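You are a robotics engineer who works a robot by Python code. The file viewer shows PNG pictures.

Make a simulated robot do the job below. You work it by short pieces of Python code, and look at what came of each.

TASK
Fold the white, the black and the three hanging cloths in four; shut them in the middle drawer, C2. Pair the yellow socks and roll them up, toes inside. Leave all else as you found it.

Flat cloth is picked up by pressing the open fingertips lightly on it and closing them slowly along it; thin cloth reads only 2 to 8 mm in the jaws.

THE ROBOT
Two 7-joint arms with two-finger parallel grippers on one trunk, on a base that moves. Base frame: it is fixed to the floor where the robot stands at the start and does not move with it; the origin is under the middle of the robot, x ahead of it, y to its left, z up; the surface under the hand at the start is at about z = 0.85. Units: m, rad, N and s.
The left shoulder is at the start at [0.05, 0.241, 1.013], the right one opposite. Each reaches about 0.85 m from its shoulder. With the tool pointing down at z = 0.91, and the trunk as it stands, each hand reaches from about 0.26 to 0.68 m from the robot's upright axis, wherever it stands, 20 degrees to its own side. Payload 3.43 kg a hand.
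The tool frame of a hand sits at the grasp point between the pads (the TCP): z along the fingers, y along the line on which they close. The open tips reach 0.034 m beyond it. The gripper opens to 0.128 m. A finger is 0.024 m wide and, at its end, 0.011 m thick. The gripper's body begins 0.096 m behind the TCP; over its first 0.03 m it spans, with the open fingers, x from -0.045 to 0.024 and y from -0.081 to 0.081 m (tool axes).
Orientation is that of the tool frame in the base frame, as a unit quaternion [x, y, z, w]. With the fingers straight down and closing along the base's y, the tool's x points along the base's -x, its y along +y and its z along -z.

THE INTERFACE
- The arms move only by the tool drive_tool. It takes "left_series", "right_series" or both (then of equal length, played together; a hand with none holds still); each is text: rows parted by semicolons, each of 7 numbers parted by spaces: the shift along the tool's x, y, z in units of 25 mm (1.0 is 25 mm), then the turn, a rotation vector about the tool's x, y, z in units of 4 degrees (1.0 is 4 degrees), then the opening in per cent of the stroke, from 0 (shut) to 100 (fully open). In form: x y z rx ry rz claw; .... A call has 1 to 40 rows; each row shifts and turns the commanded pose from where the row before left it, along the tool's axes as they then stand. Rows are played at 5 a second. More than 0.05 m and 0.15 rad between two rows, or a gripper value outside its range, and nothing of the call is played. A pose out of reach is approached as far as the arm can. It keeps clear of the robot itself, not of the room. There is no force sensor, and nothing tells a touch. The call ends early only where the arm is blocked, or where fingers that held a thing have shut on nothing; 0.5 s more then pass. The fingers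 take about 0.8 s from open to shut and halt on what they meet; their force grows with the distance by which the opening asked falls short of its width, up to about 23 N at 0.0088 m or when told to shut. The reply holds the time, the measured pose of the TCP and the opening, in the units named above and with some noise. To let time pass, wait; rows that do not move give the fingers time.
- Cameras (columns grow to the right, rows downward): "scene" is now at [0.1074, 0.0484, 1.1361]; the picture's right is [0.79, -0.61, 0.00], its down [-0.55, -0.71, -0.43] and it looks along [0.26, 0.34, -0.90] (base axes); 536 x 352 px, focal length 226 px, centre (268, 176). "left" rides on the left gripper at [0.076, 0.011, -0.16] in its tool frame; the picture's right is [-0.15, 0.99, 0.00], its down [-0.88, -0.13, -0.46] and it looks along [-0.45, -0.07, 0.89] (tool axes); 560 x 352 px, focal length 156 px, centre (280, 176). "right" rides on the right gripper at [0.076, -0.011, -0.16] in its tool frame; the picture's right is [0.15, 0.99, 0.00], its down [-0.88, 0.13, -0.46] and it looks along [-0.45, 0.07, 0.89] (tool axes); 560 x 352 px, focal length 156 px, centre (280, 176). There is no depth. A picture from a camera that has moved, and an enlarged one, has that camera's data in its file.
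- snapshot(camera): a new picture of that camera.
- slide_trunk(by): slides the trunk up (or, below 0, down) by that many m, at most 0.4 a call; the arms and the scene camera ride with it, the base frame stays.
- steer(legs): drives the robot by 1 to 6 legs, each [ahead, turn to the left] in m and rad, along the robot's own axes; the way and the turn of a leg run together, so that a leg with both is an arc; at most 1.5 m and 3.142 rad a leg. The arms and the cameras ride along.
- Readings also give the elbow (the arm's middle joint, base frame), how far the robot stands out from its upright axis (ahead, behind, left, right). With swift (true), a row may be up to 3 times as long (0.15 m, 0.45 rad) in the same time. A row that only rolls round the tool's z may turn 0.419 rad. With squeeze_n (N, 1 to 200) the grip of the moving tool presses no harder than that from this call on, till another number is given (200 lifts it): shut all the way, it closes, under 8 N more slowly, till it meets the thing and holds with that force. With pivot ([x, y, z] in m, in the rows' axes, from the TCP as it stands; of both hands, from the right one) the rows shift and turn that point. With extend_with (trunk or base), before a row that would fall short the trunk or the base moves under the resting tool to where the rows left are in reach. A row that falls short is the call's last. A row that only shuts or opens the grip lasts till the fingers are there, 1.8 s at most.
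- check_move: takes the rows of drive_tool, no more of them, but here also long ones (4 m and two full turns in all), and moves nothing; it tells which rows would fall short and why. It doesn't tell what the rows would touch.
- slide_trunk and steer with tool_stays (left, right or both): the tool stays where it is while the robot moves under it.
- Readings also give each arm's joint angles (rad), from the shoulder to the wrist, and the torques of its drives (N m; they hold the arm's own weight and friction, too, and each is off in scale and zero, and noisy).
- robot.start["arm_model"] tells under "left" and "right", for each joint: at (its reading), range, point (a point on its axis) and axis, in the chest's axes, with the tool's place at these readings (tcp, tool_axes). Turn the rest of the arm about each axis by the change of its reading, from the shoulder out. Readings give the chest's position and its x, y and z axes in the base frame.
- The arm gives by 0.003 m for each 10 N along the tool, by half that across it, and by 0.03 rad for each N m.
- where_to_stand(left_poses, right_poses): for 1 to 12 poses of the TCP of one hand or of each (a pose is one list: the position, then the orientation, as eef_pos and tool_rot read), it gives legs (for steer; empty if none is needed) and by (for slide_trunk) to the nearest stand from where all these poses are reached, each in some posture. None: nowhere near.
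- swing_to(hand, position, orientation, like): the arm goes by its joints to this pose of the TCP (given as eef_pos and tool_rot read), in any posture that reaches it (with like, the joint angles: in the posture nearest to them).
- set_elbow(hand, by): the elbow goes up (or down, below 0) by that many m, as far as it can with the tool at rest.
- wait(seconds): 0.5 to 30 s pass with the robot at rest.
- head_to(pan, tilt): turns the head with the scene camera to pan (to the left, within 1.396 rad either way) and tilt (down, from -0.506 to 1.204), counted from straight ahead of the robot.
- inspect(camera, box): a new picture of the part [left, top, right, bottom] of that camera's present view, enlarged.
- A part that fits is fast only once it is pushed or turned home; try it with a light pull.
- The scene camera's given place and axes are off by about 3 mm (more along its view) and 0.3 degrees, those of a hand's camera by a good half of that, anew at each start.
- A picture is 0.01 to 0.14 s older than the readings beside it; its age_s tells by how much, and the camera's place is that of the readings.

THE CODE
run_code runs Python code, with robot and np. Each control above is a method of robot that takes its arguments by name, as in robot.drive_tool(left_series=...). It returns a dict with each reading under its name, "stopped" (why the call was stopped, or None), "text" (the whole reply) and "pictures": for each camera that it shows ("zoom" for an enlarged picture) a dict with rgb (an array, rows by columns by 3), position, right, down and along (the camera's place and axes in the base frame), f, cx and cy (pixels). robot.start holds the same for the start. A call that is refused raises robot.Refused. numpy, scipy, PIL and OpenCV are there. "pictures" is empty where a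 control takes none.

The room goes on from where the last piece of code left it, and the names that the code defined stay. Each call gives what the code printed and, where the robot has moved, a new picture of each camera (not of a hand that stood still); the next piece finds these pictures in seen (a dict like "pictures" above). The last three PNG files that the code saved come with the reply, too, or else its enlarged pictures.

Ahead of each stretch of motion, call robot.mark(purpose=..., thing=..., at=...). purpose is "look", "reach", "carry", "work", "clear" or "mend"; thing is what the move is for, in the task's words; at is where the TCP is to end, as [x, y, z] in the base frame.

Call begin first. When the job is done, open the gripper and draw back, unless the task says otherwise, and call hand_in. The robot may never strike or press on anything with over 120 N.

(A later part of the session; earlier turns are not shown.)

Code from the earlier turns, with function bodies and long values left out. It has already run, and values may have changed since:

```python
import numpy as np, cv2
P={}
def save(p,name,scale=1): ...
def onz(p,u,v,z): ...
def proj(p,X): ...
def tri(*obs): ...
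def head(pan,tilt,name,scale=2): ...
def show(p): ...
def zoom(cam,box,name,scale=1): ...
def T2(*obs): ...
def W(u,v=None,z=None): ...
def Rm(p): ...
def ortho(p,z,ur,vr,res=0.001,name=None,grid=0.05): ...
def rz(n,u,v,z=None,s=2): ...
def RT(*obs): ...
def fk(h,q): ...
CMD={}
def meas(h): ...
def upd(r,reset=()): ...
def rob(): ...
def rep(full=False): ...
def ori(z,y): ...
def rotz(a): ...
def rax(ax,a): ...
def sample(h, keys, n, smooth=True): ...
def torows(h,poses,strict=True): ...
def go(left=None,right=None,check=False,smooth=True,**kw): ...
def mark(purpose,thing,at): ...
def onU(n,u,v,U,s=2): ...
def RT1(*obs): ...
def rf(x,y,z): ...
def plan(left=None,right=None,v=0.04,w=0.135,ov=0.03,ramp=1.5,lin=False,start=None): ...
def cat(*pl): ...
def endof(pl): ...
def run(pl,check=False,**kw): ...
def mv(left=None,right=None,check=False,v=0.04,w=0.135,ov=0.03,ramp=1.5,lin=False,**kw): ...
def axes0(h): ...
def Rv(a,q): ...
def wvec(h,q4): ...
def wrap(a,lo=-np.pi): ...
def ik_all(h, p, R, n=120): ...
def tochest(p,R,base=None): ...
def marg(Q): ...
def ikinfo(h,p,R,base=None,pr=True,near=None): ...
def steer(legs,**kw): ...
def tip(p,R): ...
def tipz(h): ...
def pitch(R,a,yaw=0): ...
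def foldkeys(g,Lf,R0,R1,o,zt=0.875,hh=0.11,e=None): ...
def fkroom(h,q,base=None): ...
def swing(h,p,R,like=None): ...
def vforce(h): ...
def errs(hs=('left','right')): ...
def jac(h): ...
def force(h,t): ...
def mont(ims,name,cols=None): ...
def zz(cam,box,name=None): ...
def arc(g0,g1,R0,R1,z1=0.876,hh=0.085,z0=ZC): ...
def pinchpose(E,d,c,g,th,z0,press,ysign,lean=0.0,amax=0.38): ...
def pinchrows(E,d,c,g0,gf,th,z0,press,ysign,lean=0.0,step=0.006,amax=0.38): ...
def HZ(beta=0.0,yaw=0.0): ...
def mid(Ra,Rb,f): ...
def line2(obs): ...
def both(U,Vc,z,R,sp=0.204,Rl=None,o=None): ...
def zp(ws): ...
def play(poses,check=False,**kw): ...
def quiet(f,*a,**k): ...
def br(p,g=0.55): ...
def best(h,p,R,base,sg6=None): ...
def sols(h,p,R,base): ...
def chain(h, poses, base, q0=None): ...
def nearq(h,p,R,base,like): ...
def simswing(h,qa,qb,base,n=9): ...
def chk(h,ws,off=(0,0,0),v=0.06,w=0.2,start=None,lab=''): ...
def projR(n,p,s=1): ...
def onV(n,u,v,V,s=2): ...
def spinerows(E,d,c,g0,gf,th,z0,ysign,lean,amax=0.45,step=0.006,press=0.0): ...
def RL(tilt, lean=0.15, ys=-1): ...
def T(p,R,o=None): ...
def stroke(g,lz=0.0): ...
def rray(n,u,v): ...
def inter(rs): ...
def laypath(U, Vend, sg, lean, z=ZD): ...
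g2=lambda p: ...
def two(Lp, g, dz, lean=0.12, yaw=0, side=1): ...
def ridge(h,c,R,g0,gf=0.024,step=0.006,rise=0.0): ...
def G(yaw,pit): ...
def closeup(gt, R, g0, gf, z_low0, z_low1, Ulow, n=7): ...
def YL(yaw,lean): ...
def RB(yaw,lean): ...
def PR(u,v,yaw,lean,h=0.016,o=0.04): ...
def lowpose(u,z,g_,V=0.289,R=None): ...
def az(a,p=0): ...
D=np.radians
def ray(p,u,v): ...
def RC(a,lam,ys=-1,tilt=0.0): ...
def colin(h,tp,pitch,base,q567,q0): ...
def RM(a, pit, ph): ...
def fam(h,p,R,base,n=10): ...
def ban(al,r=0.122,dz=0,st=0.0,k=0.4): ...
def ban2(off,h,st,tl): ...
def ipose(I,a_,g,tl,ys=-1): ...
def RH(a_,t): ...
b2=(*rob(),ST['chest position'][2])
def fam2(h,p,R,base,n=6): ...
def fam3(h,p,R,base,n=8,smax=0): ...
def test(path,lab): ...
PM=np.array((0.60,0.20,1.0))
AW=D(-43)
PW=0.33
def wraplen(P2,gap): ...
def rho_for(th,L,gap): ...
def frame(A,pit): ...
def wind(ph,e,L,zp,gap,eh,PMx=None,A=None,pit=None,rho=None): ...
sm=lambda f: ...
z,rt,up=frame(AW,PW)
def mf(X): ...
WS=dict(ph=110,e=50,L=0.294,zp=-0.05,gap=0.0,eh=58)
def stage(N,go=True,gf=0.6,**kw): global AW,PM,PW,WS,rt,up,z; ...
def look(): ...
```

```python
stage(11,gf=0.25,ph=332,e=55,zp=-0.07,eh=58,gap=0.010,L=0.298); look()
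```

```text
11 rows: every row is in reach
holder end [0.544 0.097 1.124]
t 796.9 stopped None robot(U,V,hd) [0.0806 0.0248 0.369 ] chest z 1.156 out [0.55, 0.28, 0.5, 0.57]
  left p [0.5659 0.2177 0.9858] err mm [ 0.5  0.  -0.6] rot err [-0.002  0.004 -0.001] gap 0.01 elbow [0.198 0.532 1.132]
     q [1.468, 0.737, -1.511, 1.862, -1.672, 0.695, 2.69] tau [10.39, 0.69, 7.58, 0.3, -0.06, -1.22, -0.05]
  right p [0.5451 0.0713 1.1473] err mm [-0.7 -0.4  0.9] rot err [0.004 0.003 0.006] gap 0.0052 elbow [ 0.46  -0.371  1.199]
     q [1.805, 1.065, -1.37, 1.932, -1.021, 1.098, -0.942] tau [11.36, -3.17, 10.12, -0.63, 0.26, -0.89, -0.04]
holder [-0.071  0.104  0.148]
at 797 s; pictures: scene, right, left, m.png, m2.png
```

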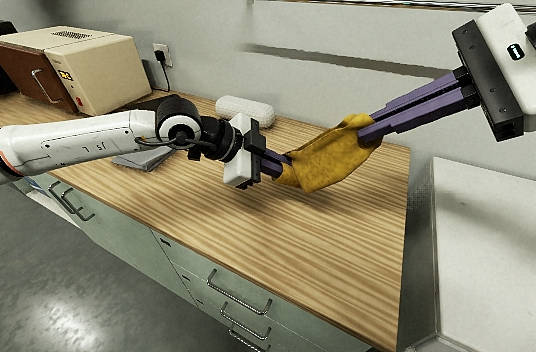

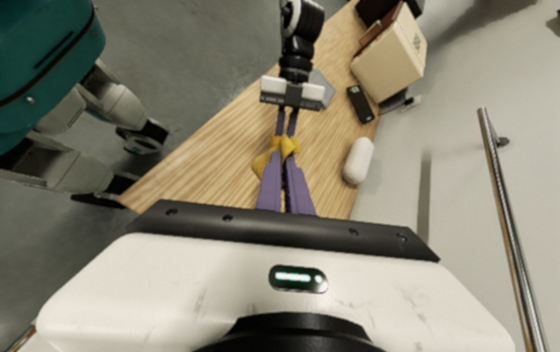

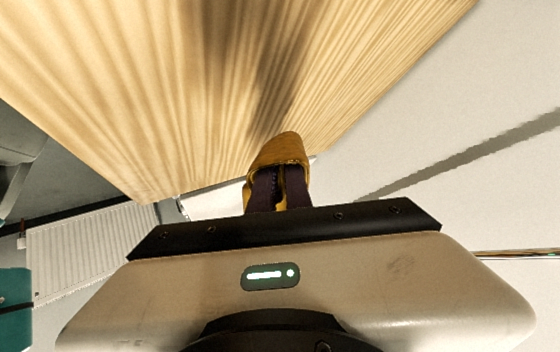

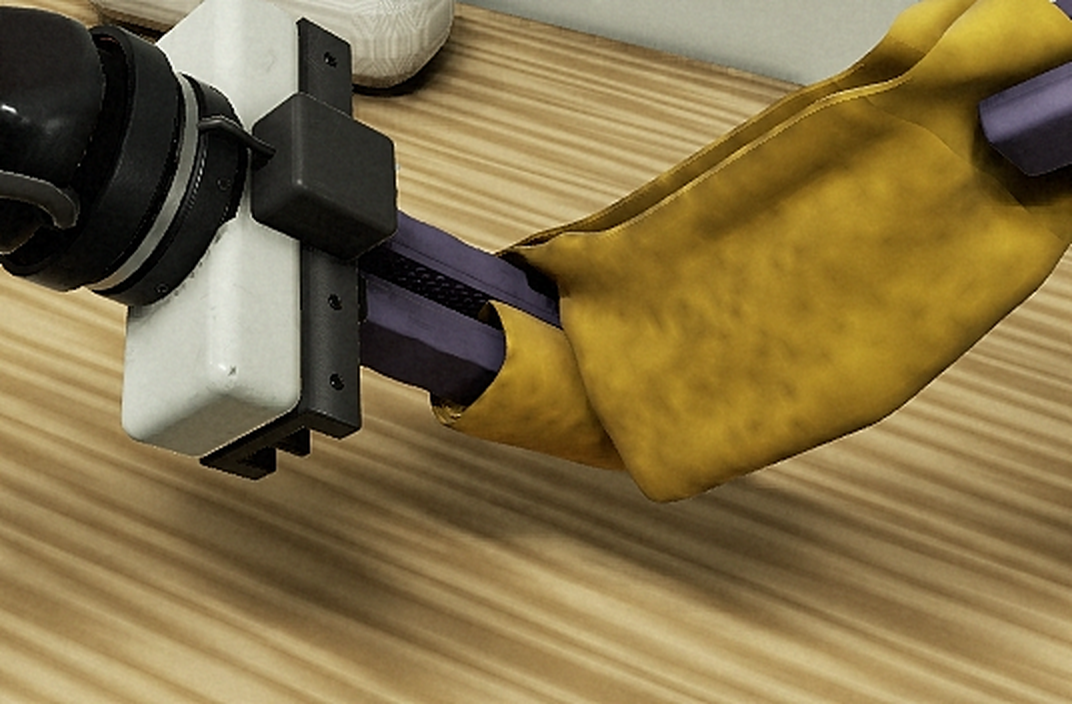

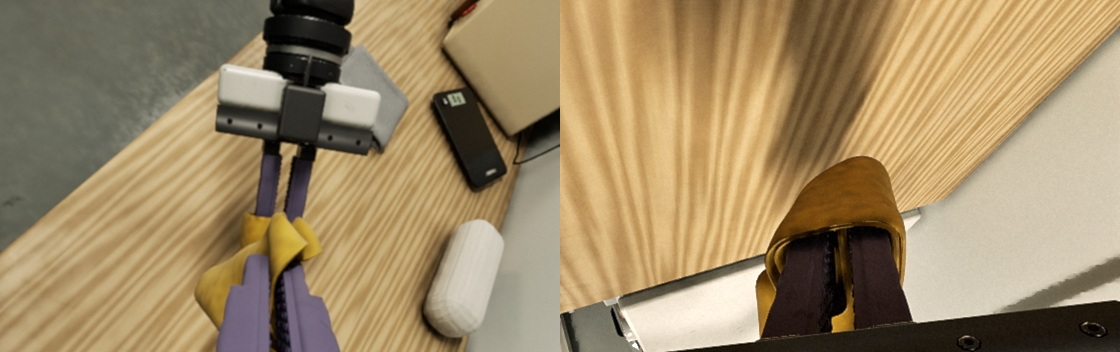

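```python
def lpath(keys,step=9):
    path=[]; k0=(WS['ph'],WS['A'],WS['pit'],*PM)
    for k1 in keys:
        n=int(np.ceil(abs(k1[0]-k0[0])/step))
        for i in range(1,n+1):
            c=np.array(k0)+(np.array(k1)-np.array(k0))*i/n; path.append(T(c[3:],RM(D(c[1]),c[2],D(c[0])),0.01))
        k0=k1
    return path
for A2 in (-42,-45,-48):
  for p2 in (0.45,0.52):
    test(lpath([(400,-43,0.62,0.585,0.2,0.96),(470,A2,p2,0.58,0.2,0.955),(580,A2,p2,0.58,0.2,0.955)]),str((A2,p2)))
```

```text
(-42, 0.45) 29 every row is in reach
(-42, 0.52) 29 every row is in reach
(-45, 0.45) 29 left hand would fall short: row 22, 23 (row 22: joint 3, 7 at its end (1 is at the shoulder); short by 0.002 m and 0.052 rad; another posture of the arm reaches the last pose; with extend_with the robot looks for a place from which the rows are in reach)
(-45, 0.52) 29 left hand would fall short: row 22, 23 (row 22: joint 3, 7 at its end (1 is at the shoulder); short by 0.002 m and 0.157 rad; another posture of the arm reaches the last pose; with extend_with the robot looks for a place from which the rows are in reach)
(-48, 0.45) 29 left hand would fall short: row 21, 22, 23, 24, 25, 26, 27, 28 (row 21: joint 3, 7 at its end (1 is at the shoulder); short by 0.002 m and 0.105 rad; another posture of the arm reaches the last pose; with extend_with the robot looks for a place from which the rows are in reach)
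(-48, 0.52) 29 left hand would fall short: row 20, 21, 22, 23, 24, 25 (row 20: joint 3, 7 at its end (1 is at the shoulder); short by 0.002 m and 0.105 rad; another posture of the arm reaches the last pose; with extend_with the robot looks for a place from which the rows are in reach)
at 797 s; pictures: scene
```

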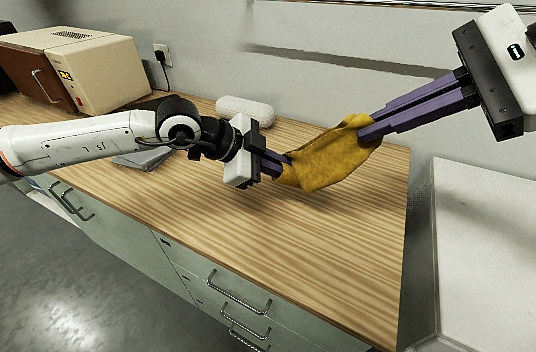

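```python
stage(11,ph=400,e=50,zp=-0.058,eh=55,pit=0.62,A=-42,pz=0.96,L=0.298); look()
```

```text
11 rows: every row is in reach
holder end [0.535 0.116 1.087]
t 801.8 stopped None robot(U,V,hd) [0.0806 0.0248 0.369 ] chest z 1.1555 out [0.55, 0.28, 0.46, 0.57]
  left p [0.5649 0.2186 0.9797] err mm [ 0.5  0.  -0.1] rot err [0.005 0.002 0.002] gap 0.01 elbow [0.216 0.487 1.286]
     q [2.119, 0.527, -2.414, 1.885, 0.197, 0.049, 2.393] tau [10.24, -1.0, 5.79, -2.98, -0.05, -0.19, -0.06]
  right p [0.5333 0.0897 1.1101] err mm [-0.7 -0.5  0.4] rot err [ 0.001 -0.001  0.003] gap 0.0052 elbow [ 0.461 -0.371  1.195]
     q [1.794, 1.063, -1.447, 2.07, -1.206, 0.96, -0.824] tau [10.09, -2.88, 10.32, -0.59, 0.21, -1.03, -0.06]
holder [-0.058  0.097  0.115]
at 802 s; pictures: scene, right, left, m.png, m2.png
```

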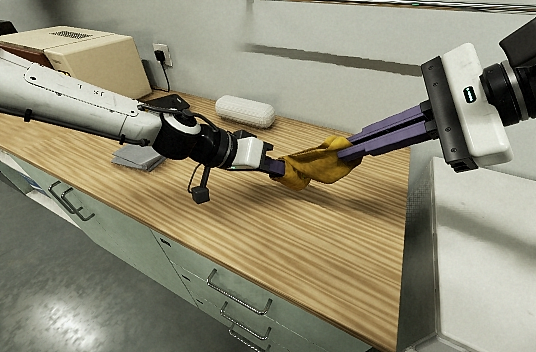

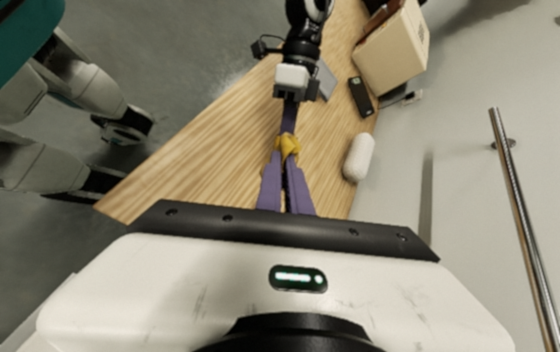

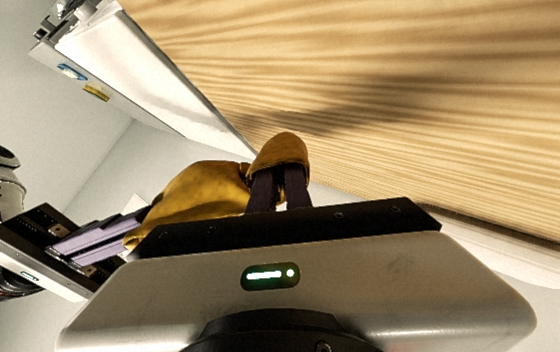

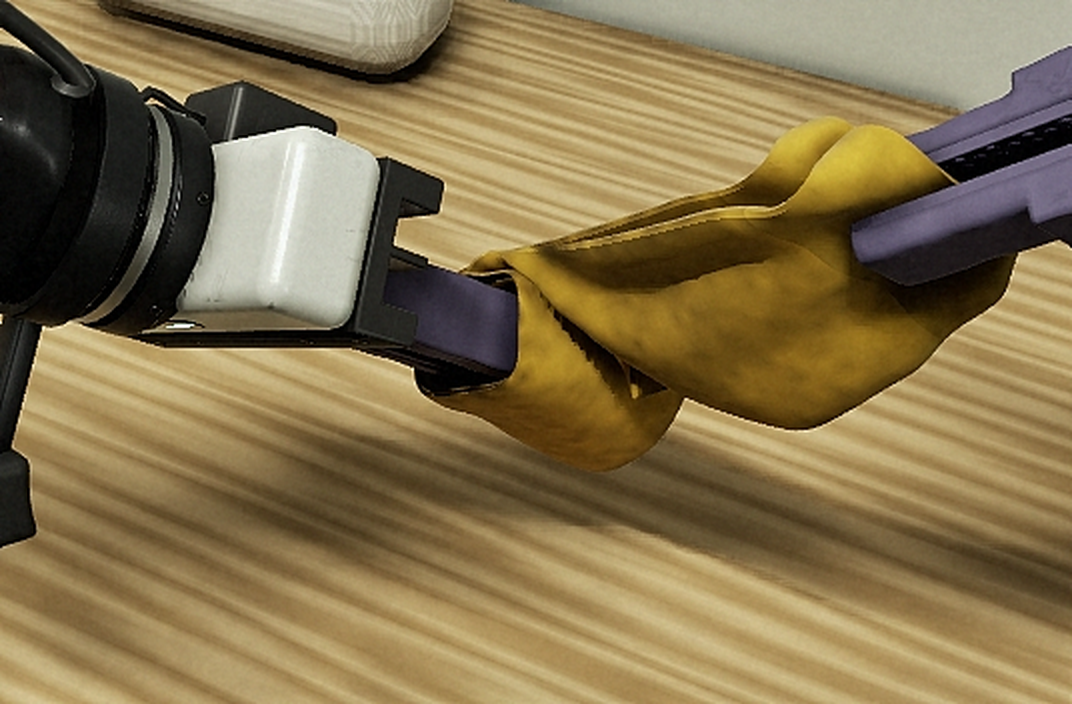

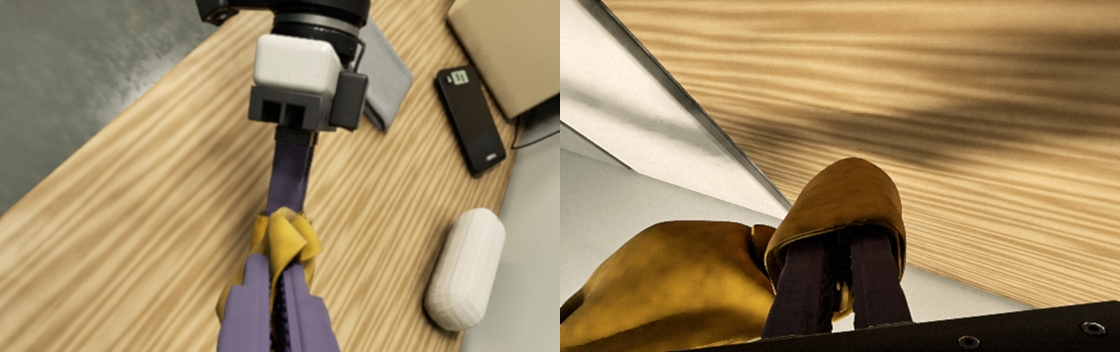

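```python
stage(13,ph=485,e=48,zp=-0.04,eh=52,pit=0.54,A=-42,pu=0.58,pz=0.955,L=0.296); look()
```

```text
13 rows: every row is in reach
holder end [0.538 0.148 1.039]
t 804.7 stopped None robot(U,V,hd) [0.0806 0.0248 0.369 ] chest z 1.1555 out [0.55, 0.28, 0.49, 0.54]
  left p [0.5592 0.2197 0.9719] err mm [ 0.9  0.2 -0.6] rot err [ 0.005  0.004 -0.001] gap 0.0096 elbow [0.204 0.512 1.247]
     q [1.988, 0.641, -2.307, 1.918, 0.918, 0.0, 3.019] tau [10.12, -0.29, 6.41, -1.41, 0.06, 0.82, 0.01]
  right p [0.5344 0.1231 1.0629] err mm [-0.  -0.2  1. ] rot err [-0.002 -0.     0.005] gap 0.0052 elbow [ 0.478 -0.346  1.189]
     q [1.744, 0.969, -1.534, 2.126, -1.499, 0.85, -0.654] tau [11.13, -2.65, 10.36, -0.02, 0.03, -0.97, -0.07]
holder [-0.04   0.067  0.075]
at 805 s; pictures: scene, right, left, m.png, m2.png
```

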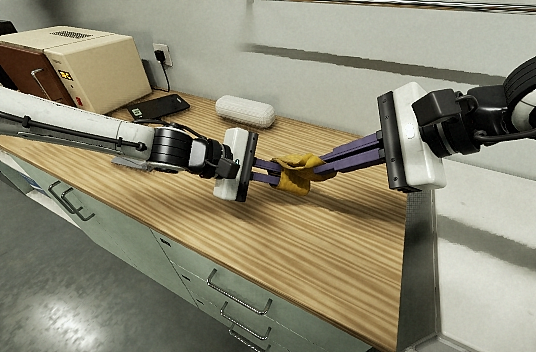

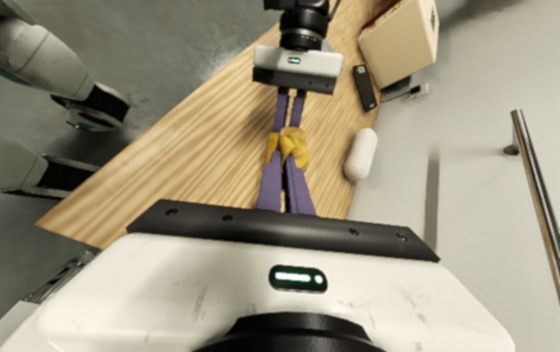

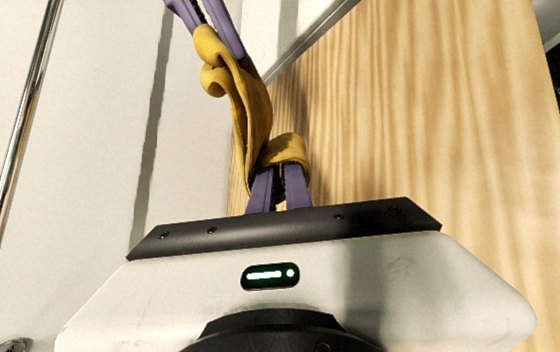

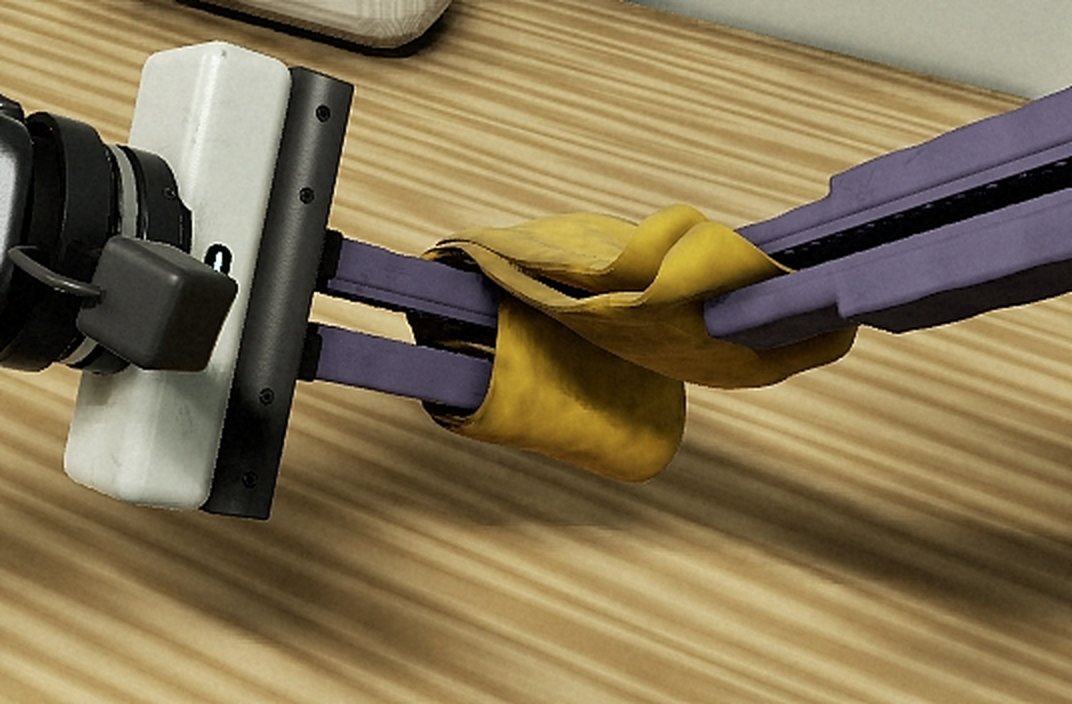

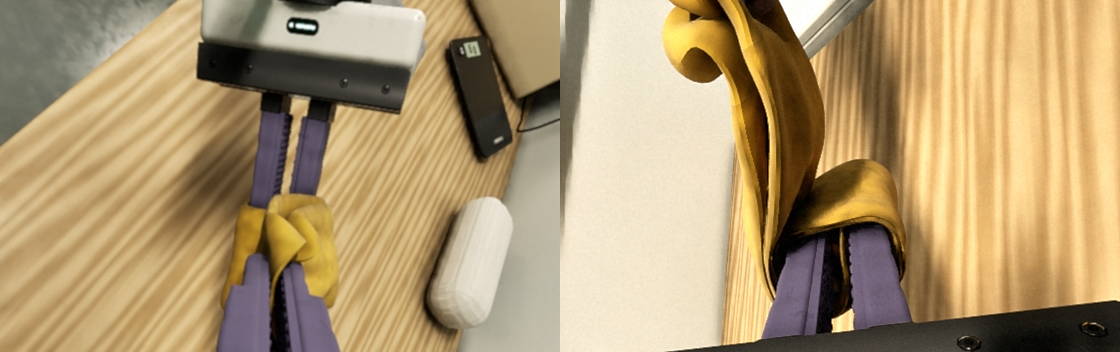

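```python
def lpath2(keys):
    path=[]; k0=np.array((WS['ph'],WS['A'],WS['pit'],*PM))
    for k1 in keys:
        k1=np.array(k1); n=int(np.ceil(max(abs(k1[0]-k0[0])/6,abs(k1[1]-k0[1])/3,abs(k1[2]-k0[2])/0.05,np.linalg.norm(k1[3:]-k0[3:])/0.012)))
        for i in range(1,n+1):
            c=k0+(k1-k0)*i/n; path.append(T(c[3:],RM(D(c[1]),c[2],D(c[0])),0.01))
        k0=k1
    return path
for PMx,pit in (((0.615,0.235,0.96),0.35),((0.57,0.185,0.885),0.33),((0.51,0.235,0.915),0.33)):
    q,p,R,pts,e_=colin('left',np.array(PMx),pit,b2,[0,0,0],np.array([1.4,0.8,-1.8,1.9])); print(PMx,q.round(2),round(np.degrees(np.arctan2(R[1,2],R[0,2]))))
for A2 in (-30,-35,-40):
    F=np.array((0.57,0.185,0.885)); Wd=F-0.09*az(D(A2),0.33)
    test(lpath2([(512,-36,0.35,0.615,0.235,0.96),(512,A2,0.33,*F),(512,A2,0.33,*Wd)]),str(A2))
```

```text
(0.615, 0.235, 0.96) [ 1.6   0.8  -1.95  1.82  0.    0.    0.  ] -38
(0.57, 0.185, 0.885) [ 1.23  0.8  -1.75  1.84  0.    0.    0.  ] -43
(0.51, 0.235, 0.915) [ 1.28  1.08 -1.78  2.08  0.    0.    0.  ] -41
-30 22 every row is in reach
-35 22 every row is in reach
-40 22 every row is in reach
at 805 s; pictures: scene
```

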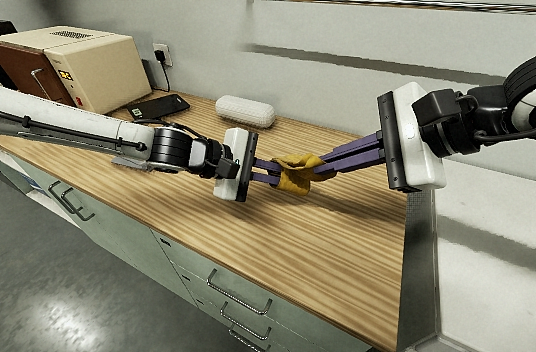

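```python
stage(9,ph=505,e=14,zp=-0.032,eh=42,pit=0.36,A=-38,pu=0.612,pv=0.232,pz=0.96,L=0.298); look()
```

```text
9 rows: every row is in reach
holder end [0.553 0.195 0.987]
t 807.2 stopped None robot(U,V,hd) [0.0806 0.0248 0.369 ] chest z 1.1555 out [0.59, 0.28, 0.52, 0.51]
  left p [0.5876 0.2513 0.9721] err mm [ 0.6 -0.3  0.1] rot err [ 0.002 -0.     0.002] gap 0.0096 elbow [0.18  0.543 1.163]
     q [1.639, 0.801, -1.983, 1.829, 1.025, 0.002, 3.025] tau [10.53, 0.8, 7.74, -0.43, -0.14, 1.19, -0.04]
  right p [0.5428 0.1699 1.0081] err mm [-0.7 -0.6  0.3] rot err [0.    0.001 0.   ] gap 0.0052 elbow [ 0.503 -0.302  1.166]
     q [1.623, 0.815, -1.627, 2.166, -2.108, 0.789, -0.358] tau [11.41, -2.0, 10.23, 0.86, -0.26, -0.55, -0.13]
holder [-0.032  0.066  0.016]
at 807 s; pictures: scene, right, left, m.png, m2.png
```

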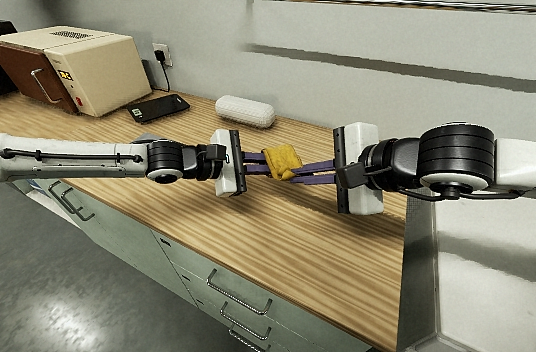

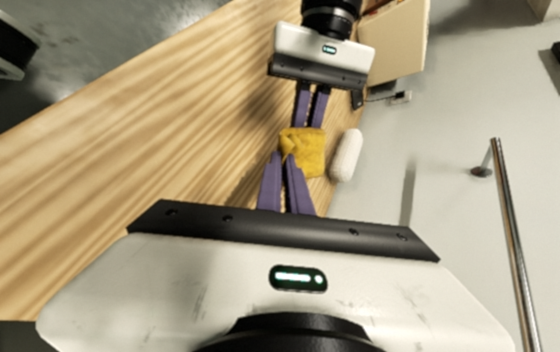

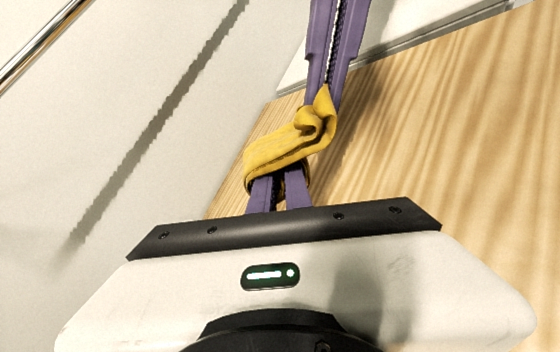

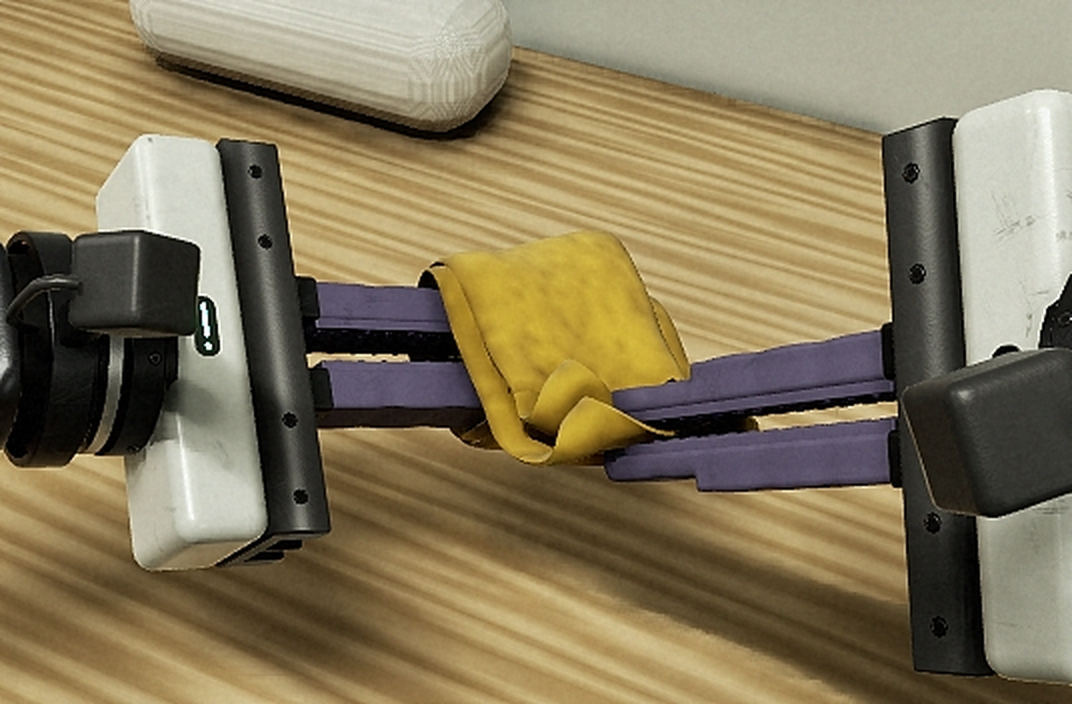

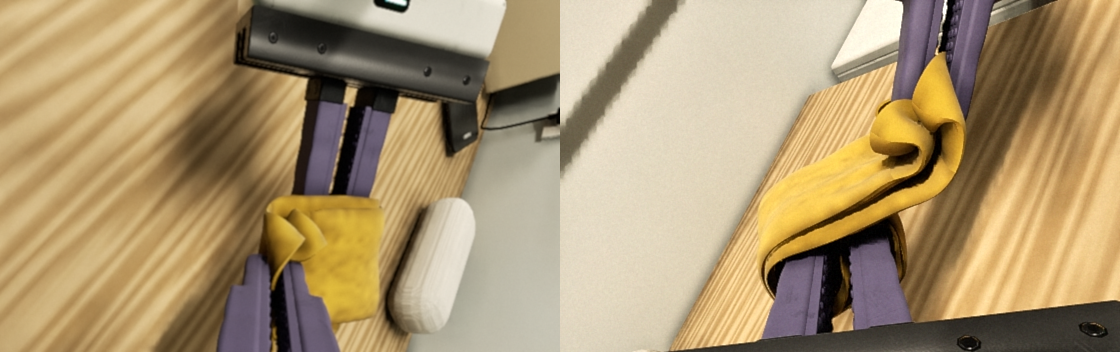

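```python
pR,RR=CMD['right']; tR=pR+0.034*RR[:,2]
RP=rax(az(D(142)),-0.2)@RC(D(232),0.0)
mark('clear','yellow socks',tip((0.56,0.085,1.0),RP))
run({'right':[(pR,RR,0.018),(pR,RR,0.03)]})
pl=plan(None,[T(tR+0.045*rt+0.005*up,RR,0.032),T((0.535,0.10,1.005),mid(RR,RP,0.6),0.03)],v=0.02,w=0.1); r=run(pl,True)
if 'every' in r['text']:
    run(pl); look()
```

```text
9 rows: every row is in reach
at 811 s; pictures: scene, right, m.png, m2.png
```

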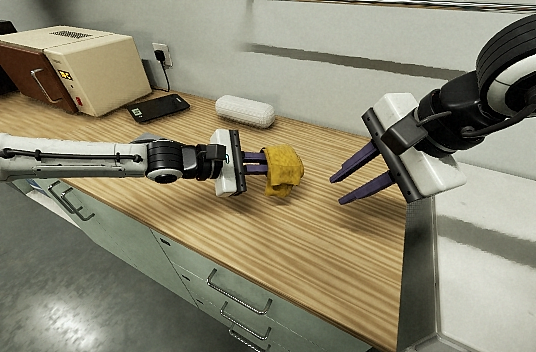

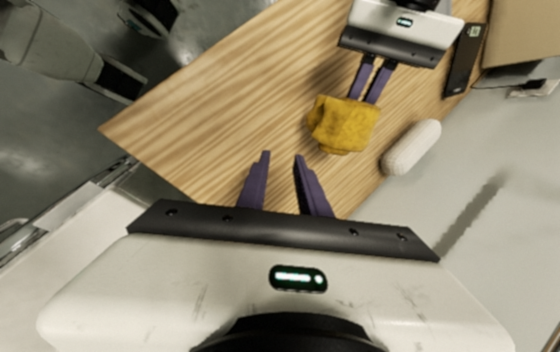

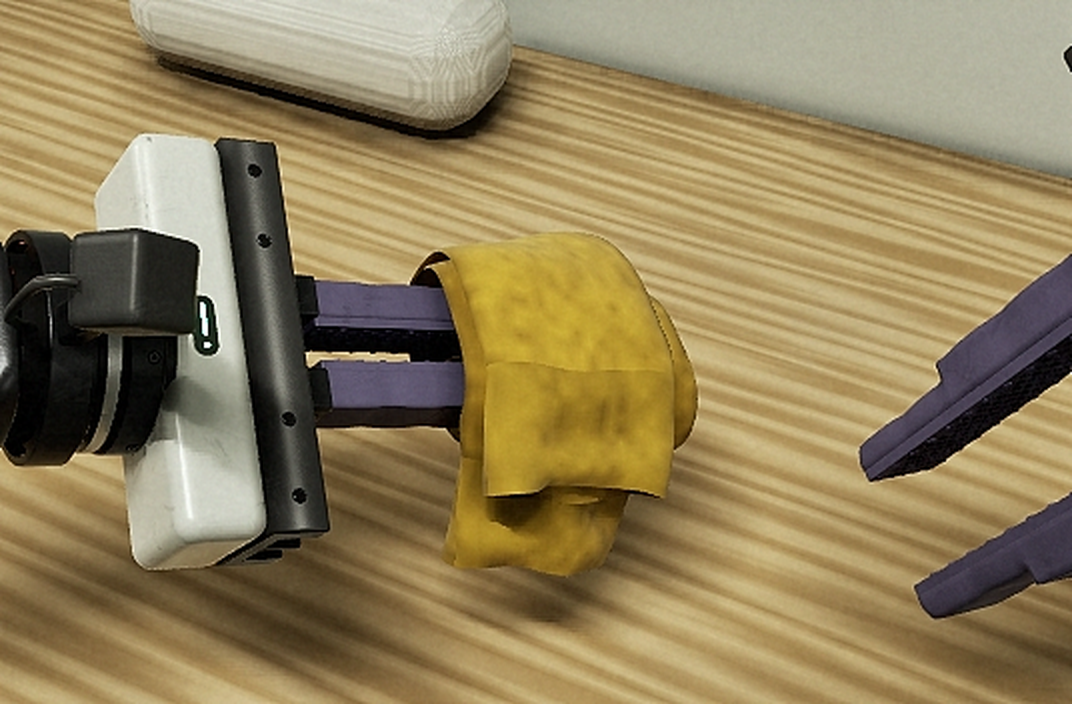

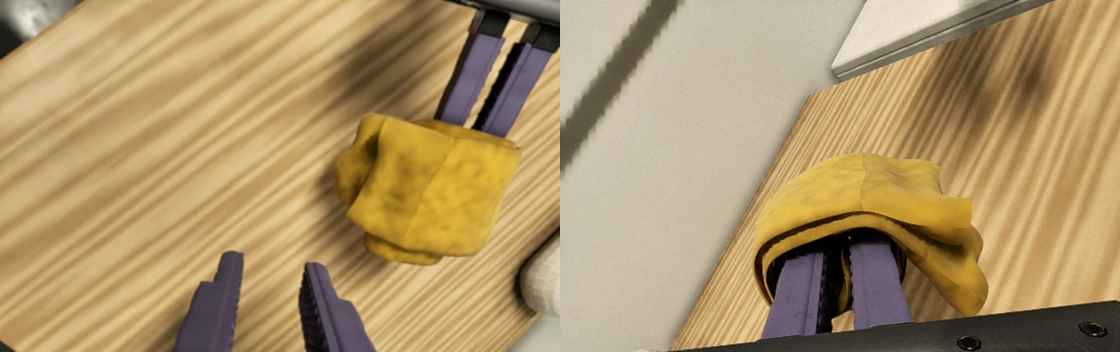

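```python
for n_,obs in (('outer instep',[('a1',487,496,2),('a2',365,115,1),('a3',412,225,1)]),('outer heel',[('a1',665,497,2),('a2',348,212,1)]),('inner instep',[('a1',447,562,2),('a3',413,317,1)]),('seam instep',[('a1',487,365,2),('a2',455,140,1),('a3',302,212,1)]),('seam heel',[('a1',672,372,2),('a2',405,245,1)])):
    X,e_=RT1(*obs); print(n_,X.round(3),e_,'z,right,up',mf(X))
```

```text
outer instep [0.524 0.227 0.961] [0.0037 0.0074 0.004 ] z,right,up [-0.063  0.058 -0.022]
outer heel [0.562 0.181 0.957] [0.003 0.003] z,right,up [-0.007  0.071 -0.006]
inner instep [0.543 0.253 0.904] [0.0009 0.0009] z,right,up [-0.044  0.026 -0.077]
seam instep [0.552 0.244 0.998] [0.0024 0.0018 0.0007] z,right,up [-0.065  0.028  0.016]
seam heel [0.594 0.193 0.985] [0.0035 0.0035] z,right,up [0.    0.042 0.026]
at 811 s; pictures: none, as the robot has not moved
```

```python
Lw=[T((0.592,0.207,0.93),RM(AW,0.42,D(488)),0.01),T((0.568,0.176,0.903),RM(AW,0.46,D(480)),0.01),T((0.558,0.163,0.894),RM(AW,0.46,D(480)),0.01)]
Rw=[T((0.545,0.105,1.005),mid(CMD['right'][1],RP,0.4),0.025),T((0.56,0.125,0.995),mid(CMD['right'][1],RP,0.8),0.02),T((0.568,0.14,0.985),RP,0.015)]
pl=plan(Lw,Rw,v=0.012,w=0.08); r=run(pl,True)
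if 'every' in r['text']:
    mark('carry','yellow socks',Lw[-1][0]); run(pl); errs(); rep()
    PM=np.array((0.558,0.163,0.894)); PW=0.46; z,rt,up=frame(AW,PW); look()
```

```text
11 rows: every row is in reach
   left tip [0.5586 0.1632 0.8935] err [ 0.6  0.2 -0.5] rot [ 0.001 -0.    -0.002] gap 0.01 tau [9.17, 0.76, 6.6, 2.9, -0.28, 1.3, 0.0]
   right tip [0.567  0.1394 0.9856] err [-0.9 -0.6  0.6] rot [0.001 0.003 0.001] gap 0.0152 tau [14.98, -0.92, 10.06, -0.44, -0.19, -0.16, -0.09]
t 814.7 stopped None robot(U,V,hd) [0.0806 0.0248 0.369 ] chest z 1.156 out [0.54, 0.28, 0.5, 0.42]
  left p [0.5346 0.182  0.9086] err mm [ 0.6  0.2 -0.5] rot err [ 0.001 -0.    -0.002] gap 0.01 elbow [0.164 0.529 1.05 ]
     q [1.094, 0.78, -1.501, 2.018, 0.661, -0.421, 2.641] tau [9.17, 0.76, 6.6, 2.9, -0.28, 1.3, 0.0]
  right p [0.5629 0.134  1.0189] err mm [-0.9 -0.6  0.6] rot err [0.001 0.003 0.001] gap 0.0152 elbow [ 0.513 -0.202  1.241]
     q [1.88, 0.471, -1.67, 1.679, -1.412, 1.424, -0.909] tau [14.98, -0.92, 10.06, -0.44, -0.19, -0.16, -0.09]
at 815 s; pictures: scene, right, left, m.png, m2.png
```

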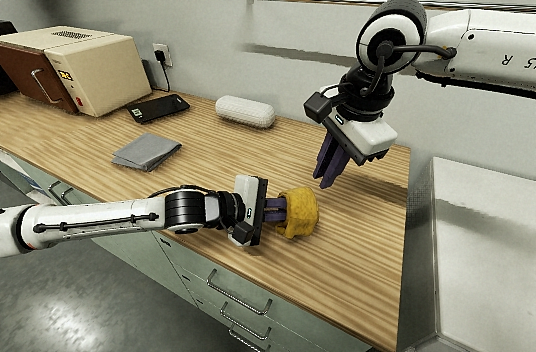

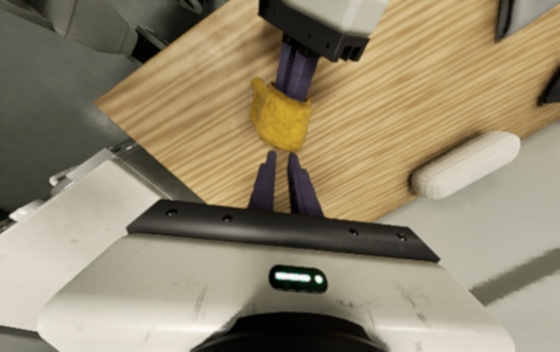

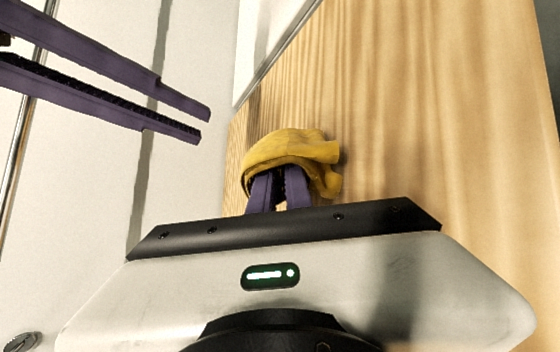

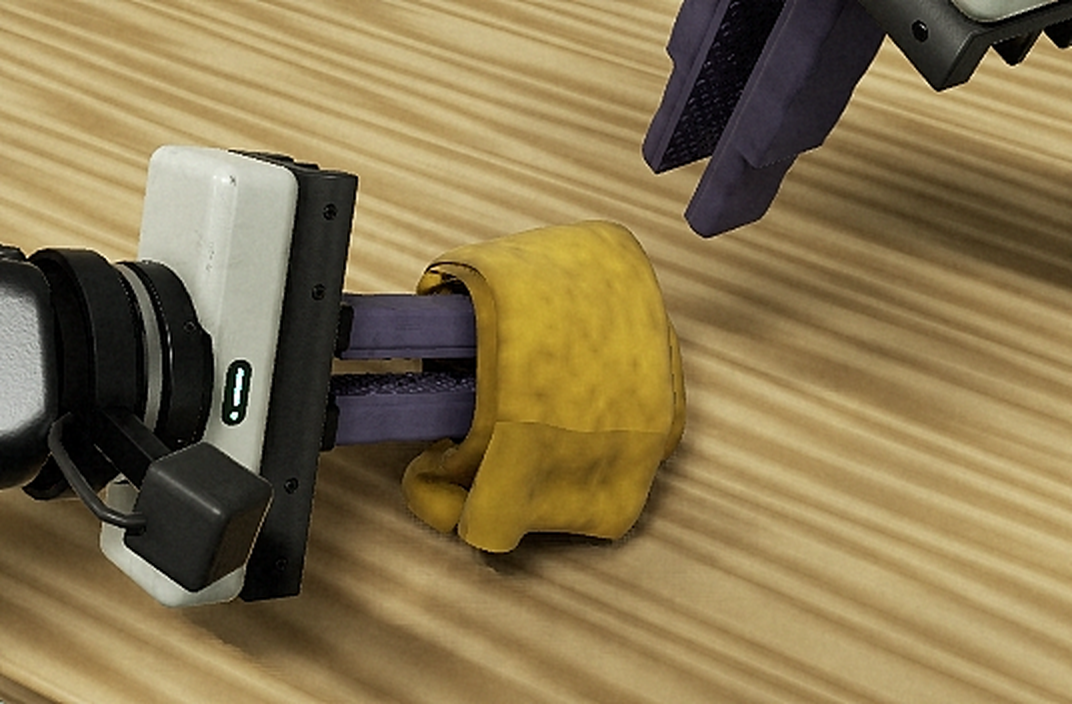

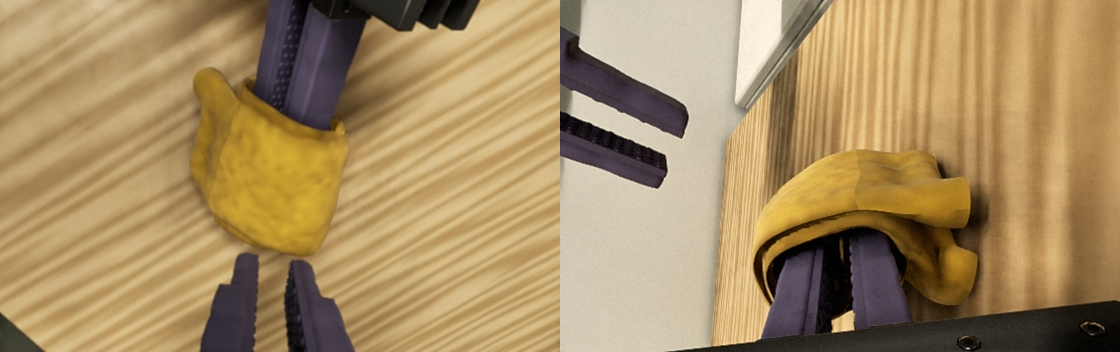

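```python
a=zz('scene',[265,180,335,245],'a1'); save(a,'m',2); c=zz('left',[230,115,360,215],'a3'); save(c,'m2',2); b=zz('right',[235,65,330,165],'a2'); save(b,'m3',2)
for n_ in ('a1','a2','a3'):
    print(n_,[projR(n_,PM+t_*z,2).tolist() for t_ in (0.03,0,-0.042,-0.065)])
```

```text
a1 [[662.4, 292.6], [565.4, 294.7], [418.2, 297.9], [331.3, 299.8]]
a2 [[511.7, 546.3], [535.3, 457.3], [575.9, 304.0], [603.1, 201.3]]
a3 [[456.9, 270.5], [457.2, 322.9], [457.8, 424.2], [458.2, 501.2]]
at 815 s; pictures: m.png, m2.png, m3.png
```

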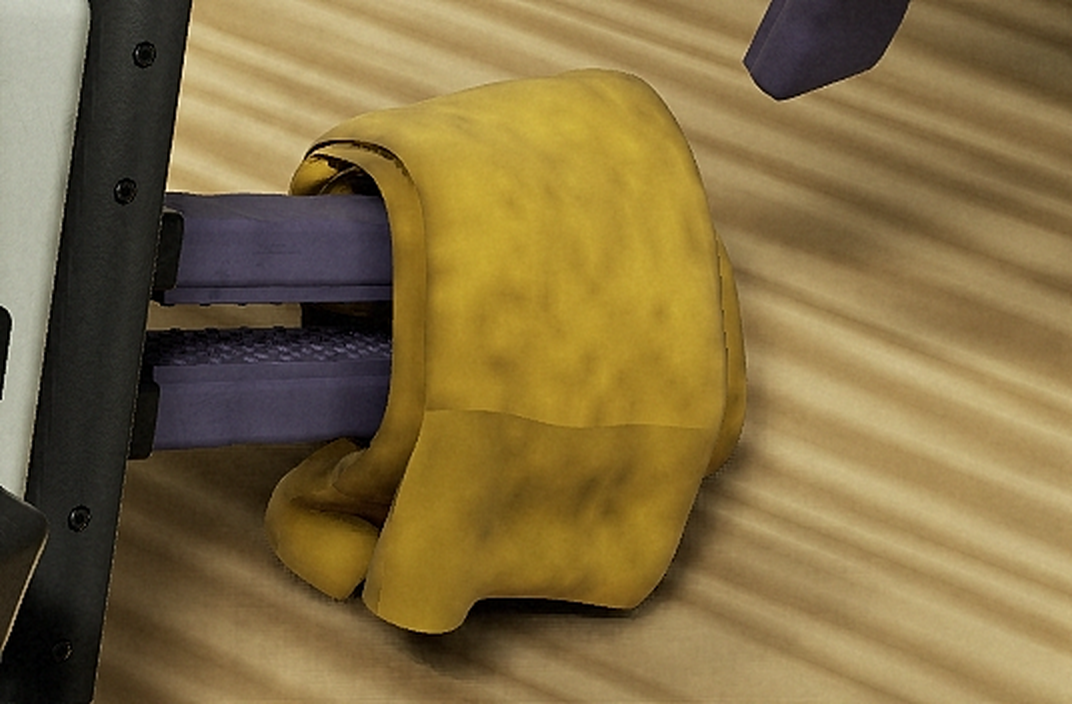

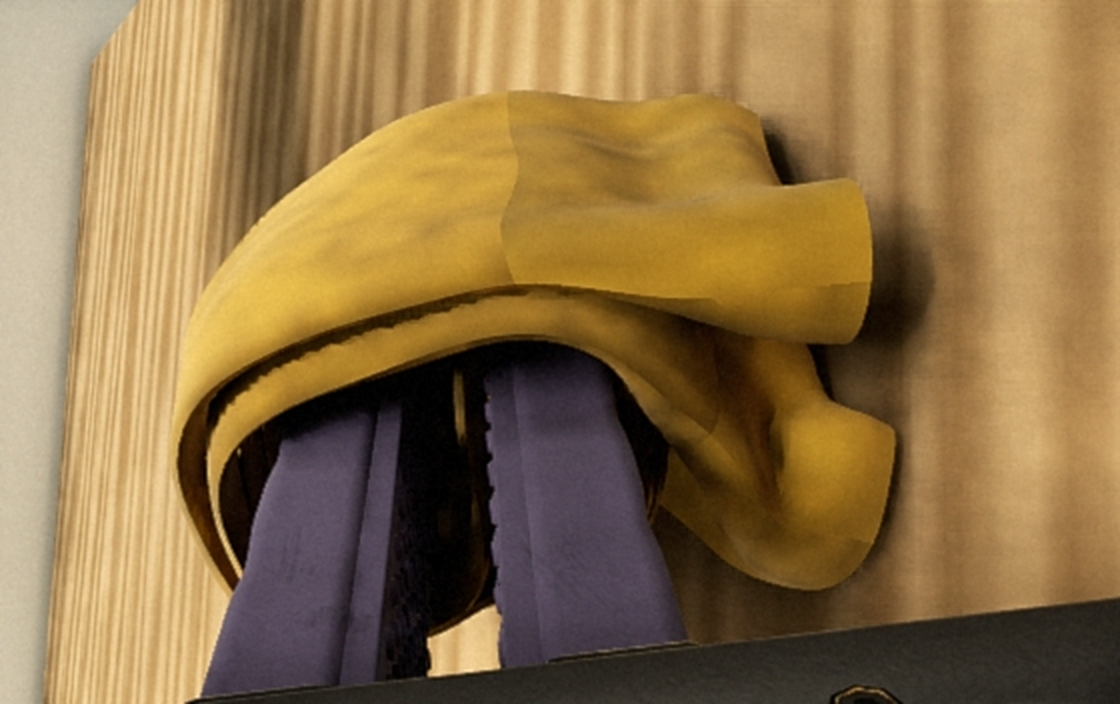

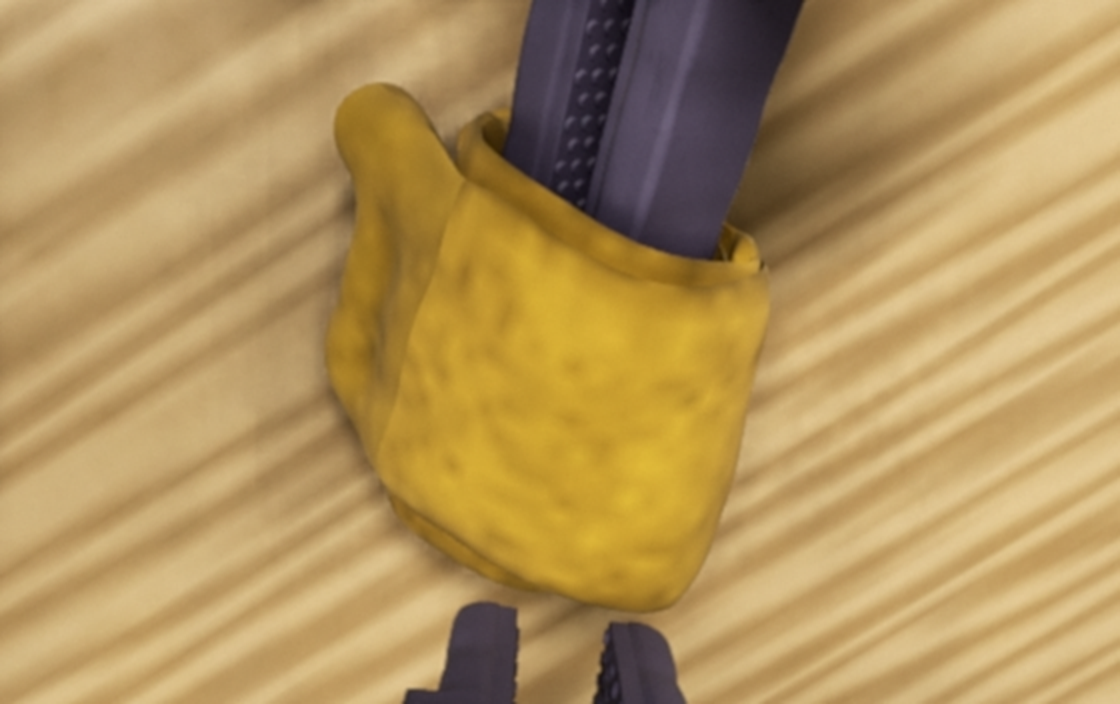

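```python
Lw=[T((0.567,0.175,0.925),RM(AW,0.40,D(475)),0.01),T((0.60,0.215,0.965),RM(AW,0.3,D(450)),0.01),T((0.625,0.247,0.975),RM(AW,0.25,D(425)),0.01)]
pl=plan(Lw,None,v=0.015,w=0.1); r=run(pl,True)
if 'every' in r['text']:
    mark('mend','yellow socks',Lw[-1][0]); run(pl); rep()
    PM=np.array((0.625,0.247,0.975)); PW=0.25; z,rt,up=frame(AW,PW); look()
```

```text
13 rows: every row is in reach
t 817.7 stopped None robot(U,V,hd) [0.0806 0.0248 0.369 ] chest z 1.156 out [0.6, 0.28, 0.53, 0.43]
  left p [0.5996 0.2675 0.9833] err mm [ 0.6  0.2 -0.1] rot err [0.005 0.002 0.002] gap 0.01 elbow [0.17  0.547 1.138]
     q [1.517, 0.836, -1.861, 1.761, 0.564, 0.099, 2.014] tau [10.71, -0.27, 7.41, 0.55, 0.08, 0.9, -0.05]
  right p [0.5628 0.1341 1.0191] err mm [-1.  -0.6  0.8] rot err [0.005 0.001 0.001] gap 0.0152 elbow [ 0.513 -0.203  1.241]
     q [1.88, 0.473, -1.67, 1.682, -1.414, 1.422, -0.908] tau [14.98, -1.15, 10.65, -0.78, -0.18, -0.05, -0.1]
at 818 s; pictures: scene, left, m.png, m2.png
```

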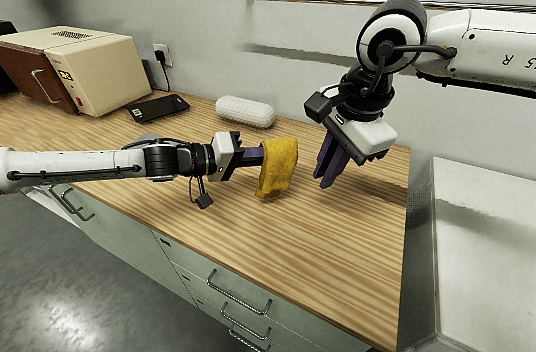

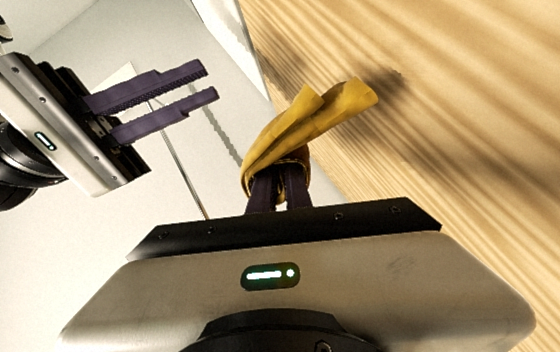

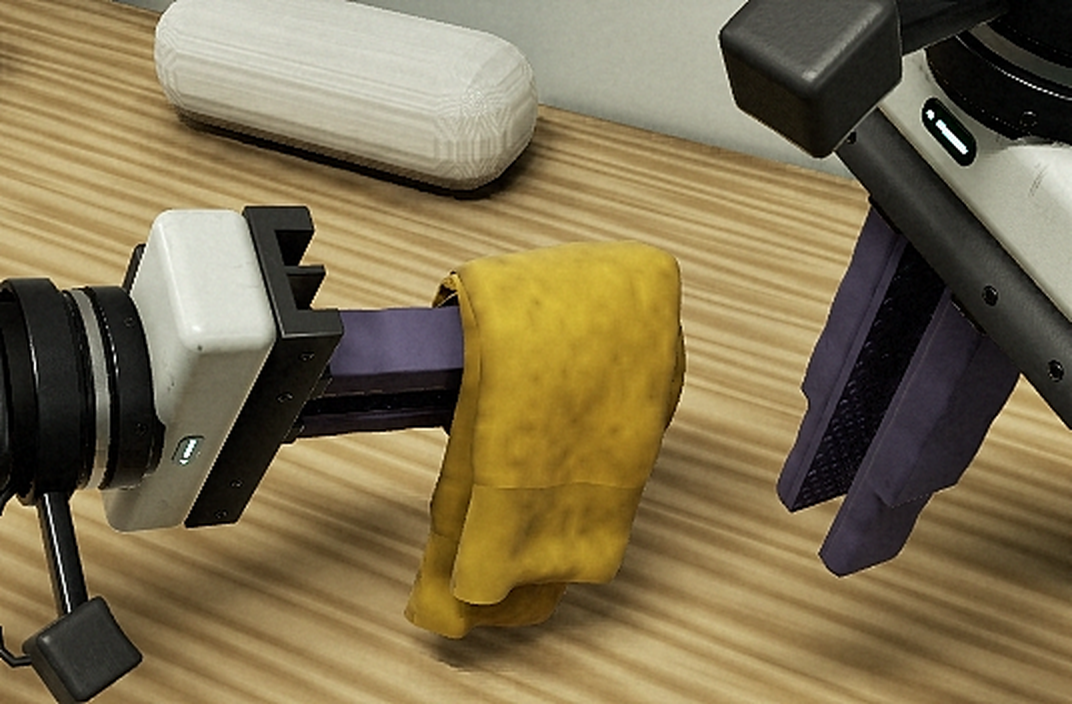

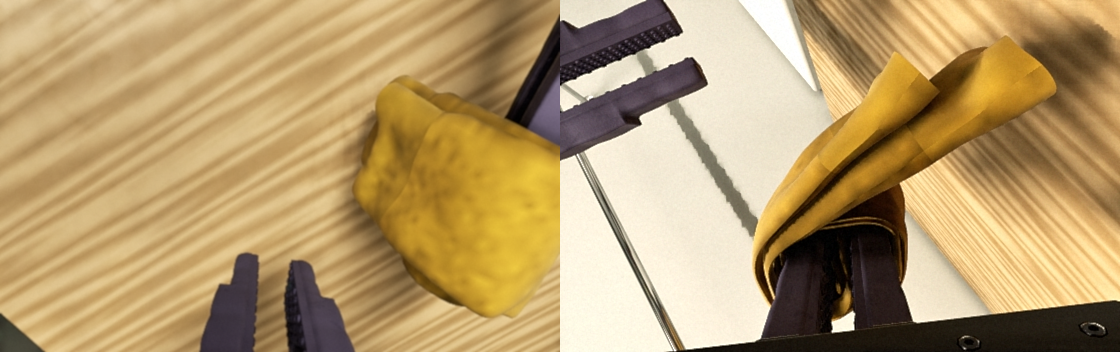

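```python
for n_,obs in (('outer instep',[('a1',455,597,2),('a3',378,88,1)]),('outer mid',[('a1',500,598,2),('a3',335,52,1)]),('outer heel',[('a1',615,582,2),('a2',354,195,1)]),('inner instep',[('a1',405,615,2),('a3',497,88,1)]),('inner mid',[('a1',465,635,2),('a3',447,37,1)]),('seam instep',[('a1',472,485,2),('a3',265,168,1)])):
    X,e_=RT1(*obs); print(n_,X.round(3),e_,'z,right,up',mf(X))
```

```text
outer instep [0.538 0.259 0.922] [0.0025 0.0025] z,right,up [-0.06   0.044 -0.07 ]
outer mid [0.537 0.24  0.927] [0.0004 0.0004] z,right,up [-0.051  0.06  -0.063]
outer heel [0.587 0.217 0.901] [0.0027 0.0027] z,right,up [ 0.007  0.047 -0.074]
inner instep [0.543 0.284 0.892] [0.0007 0.0007] z,right,up [-0.064  0.021 -0.102]
inner mid [0.544 0.258 0.891] [0.0005 0.0005] z,right,up [-0.048  0.042 -0.099]
seam instep [0.545 0.255 0.97 ] [0.0007 0.0007] z,right,up [-0.064  0.043 -0.021]
at 818 s; pictures: none, as the robot has not moved
```

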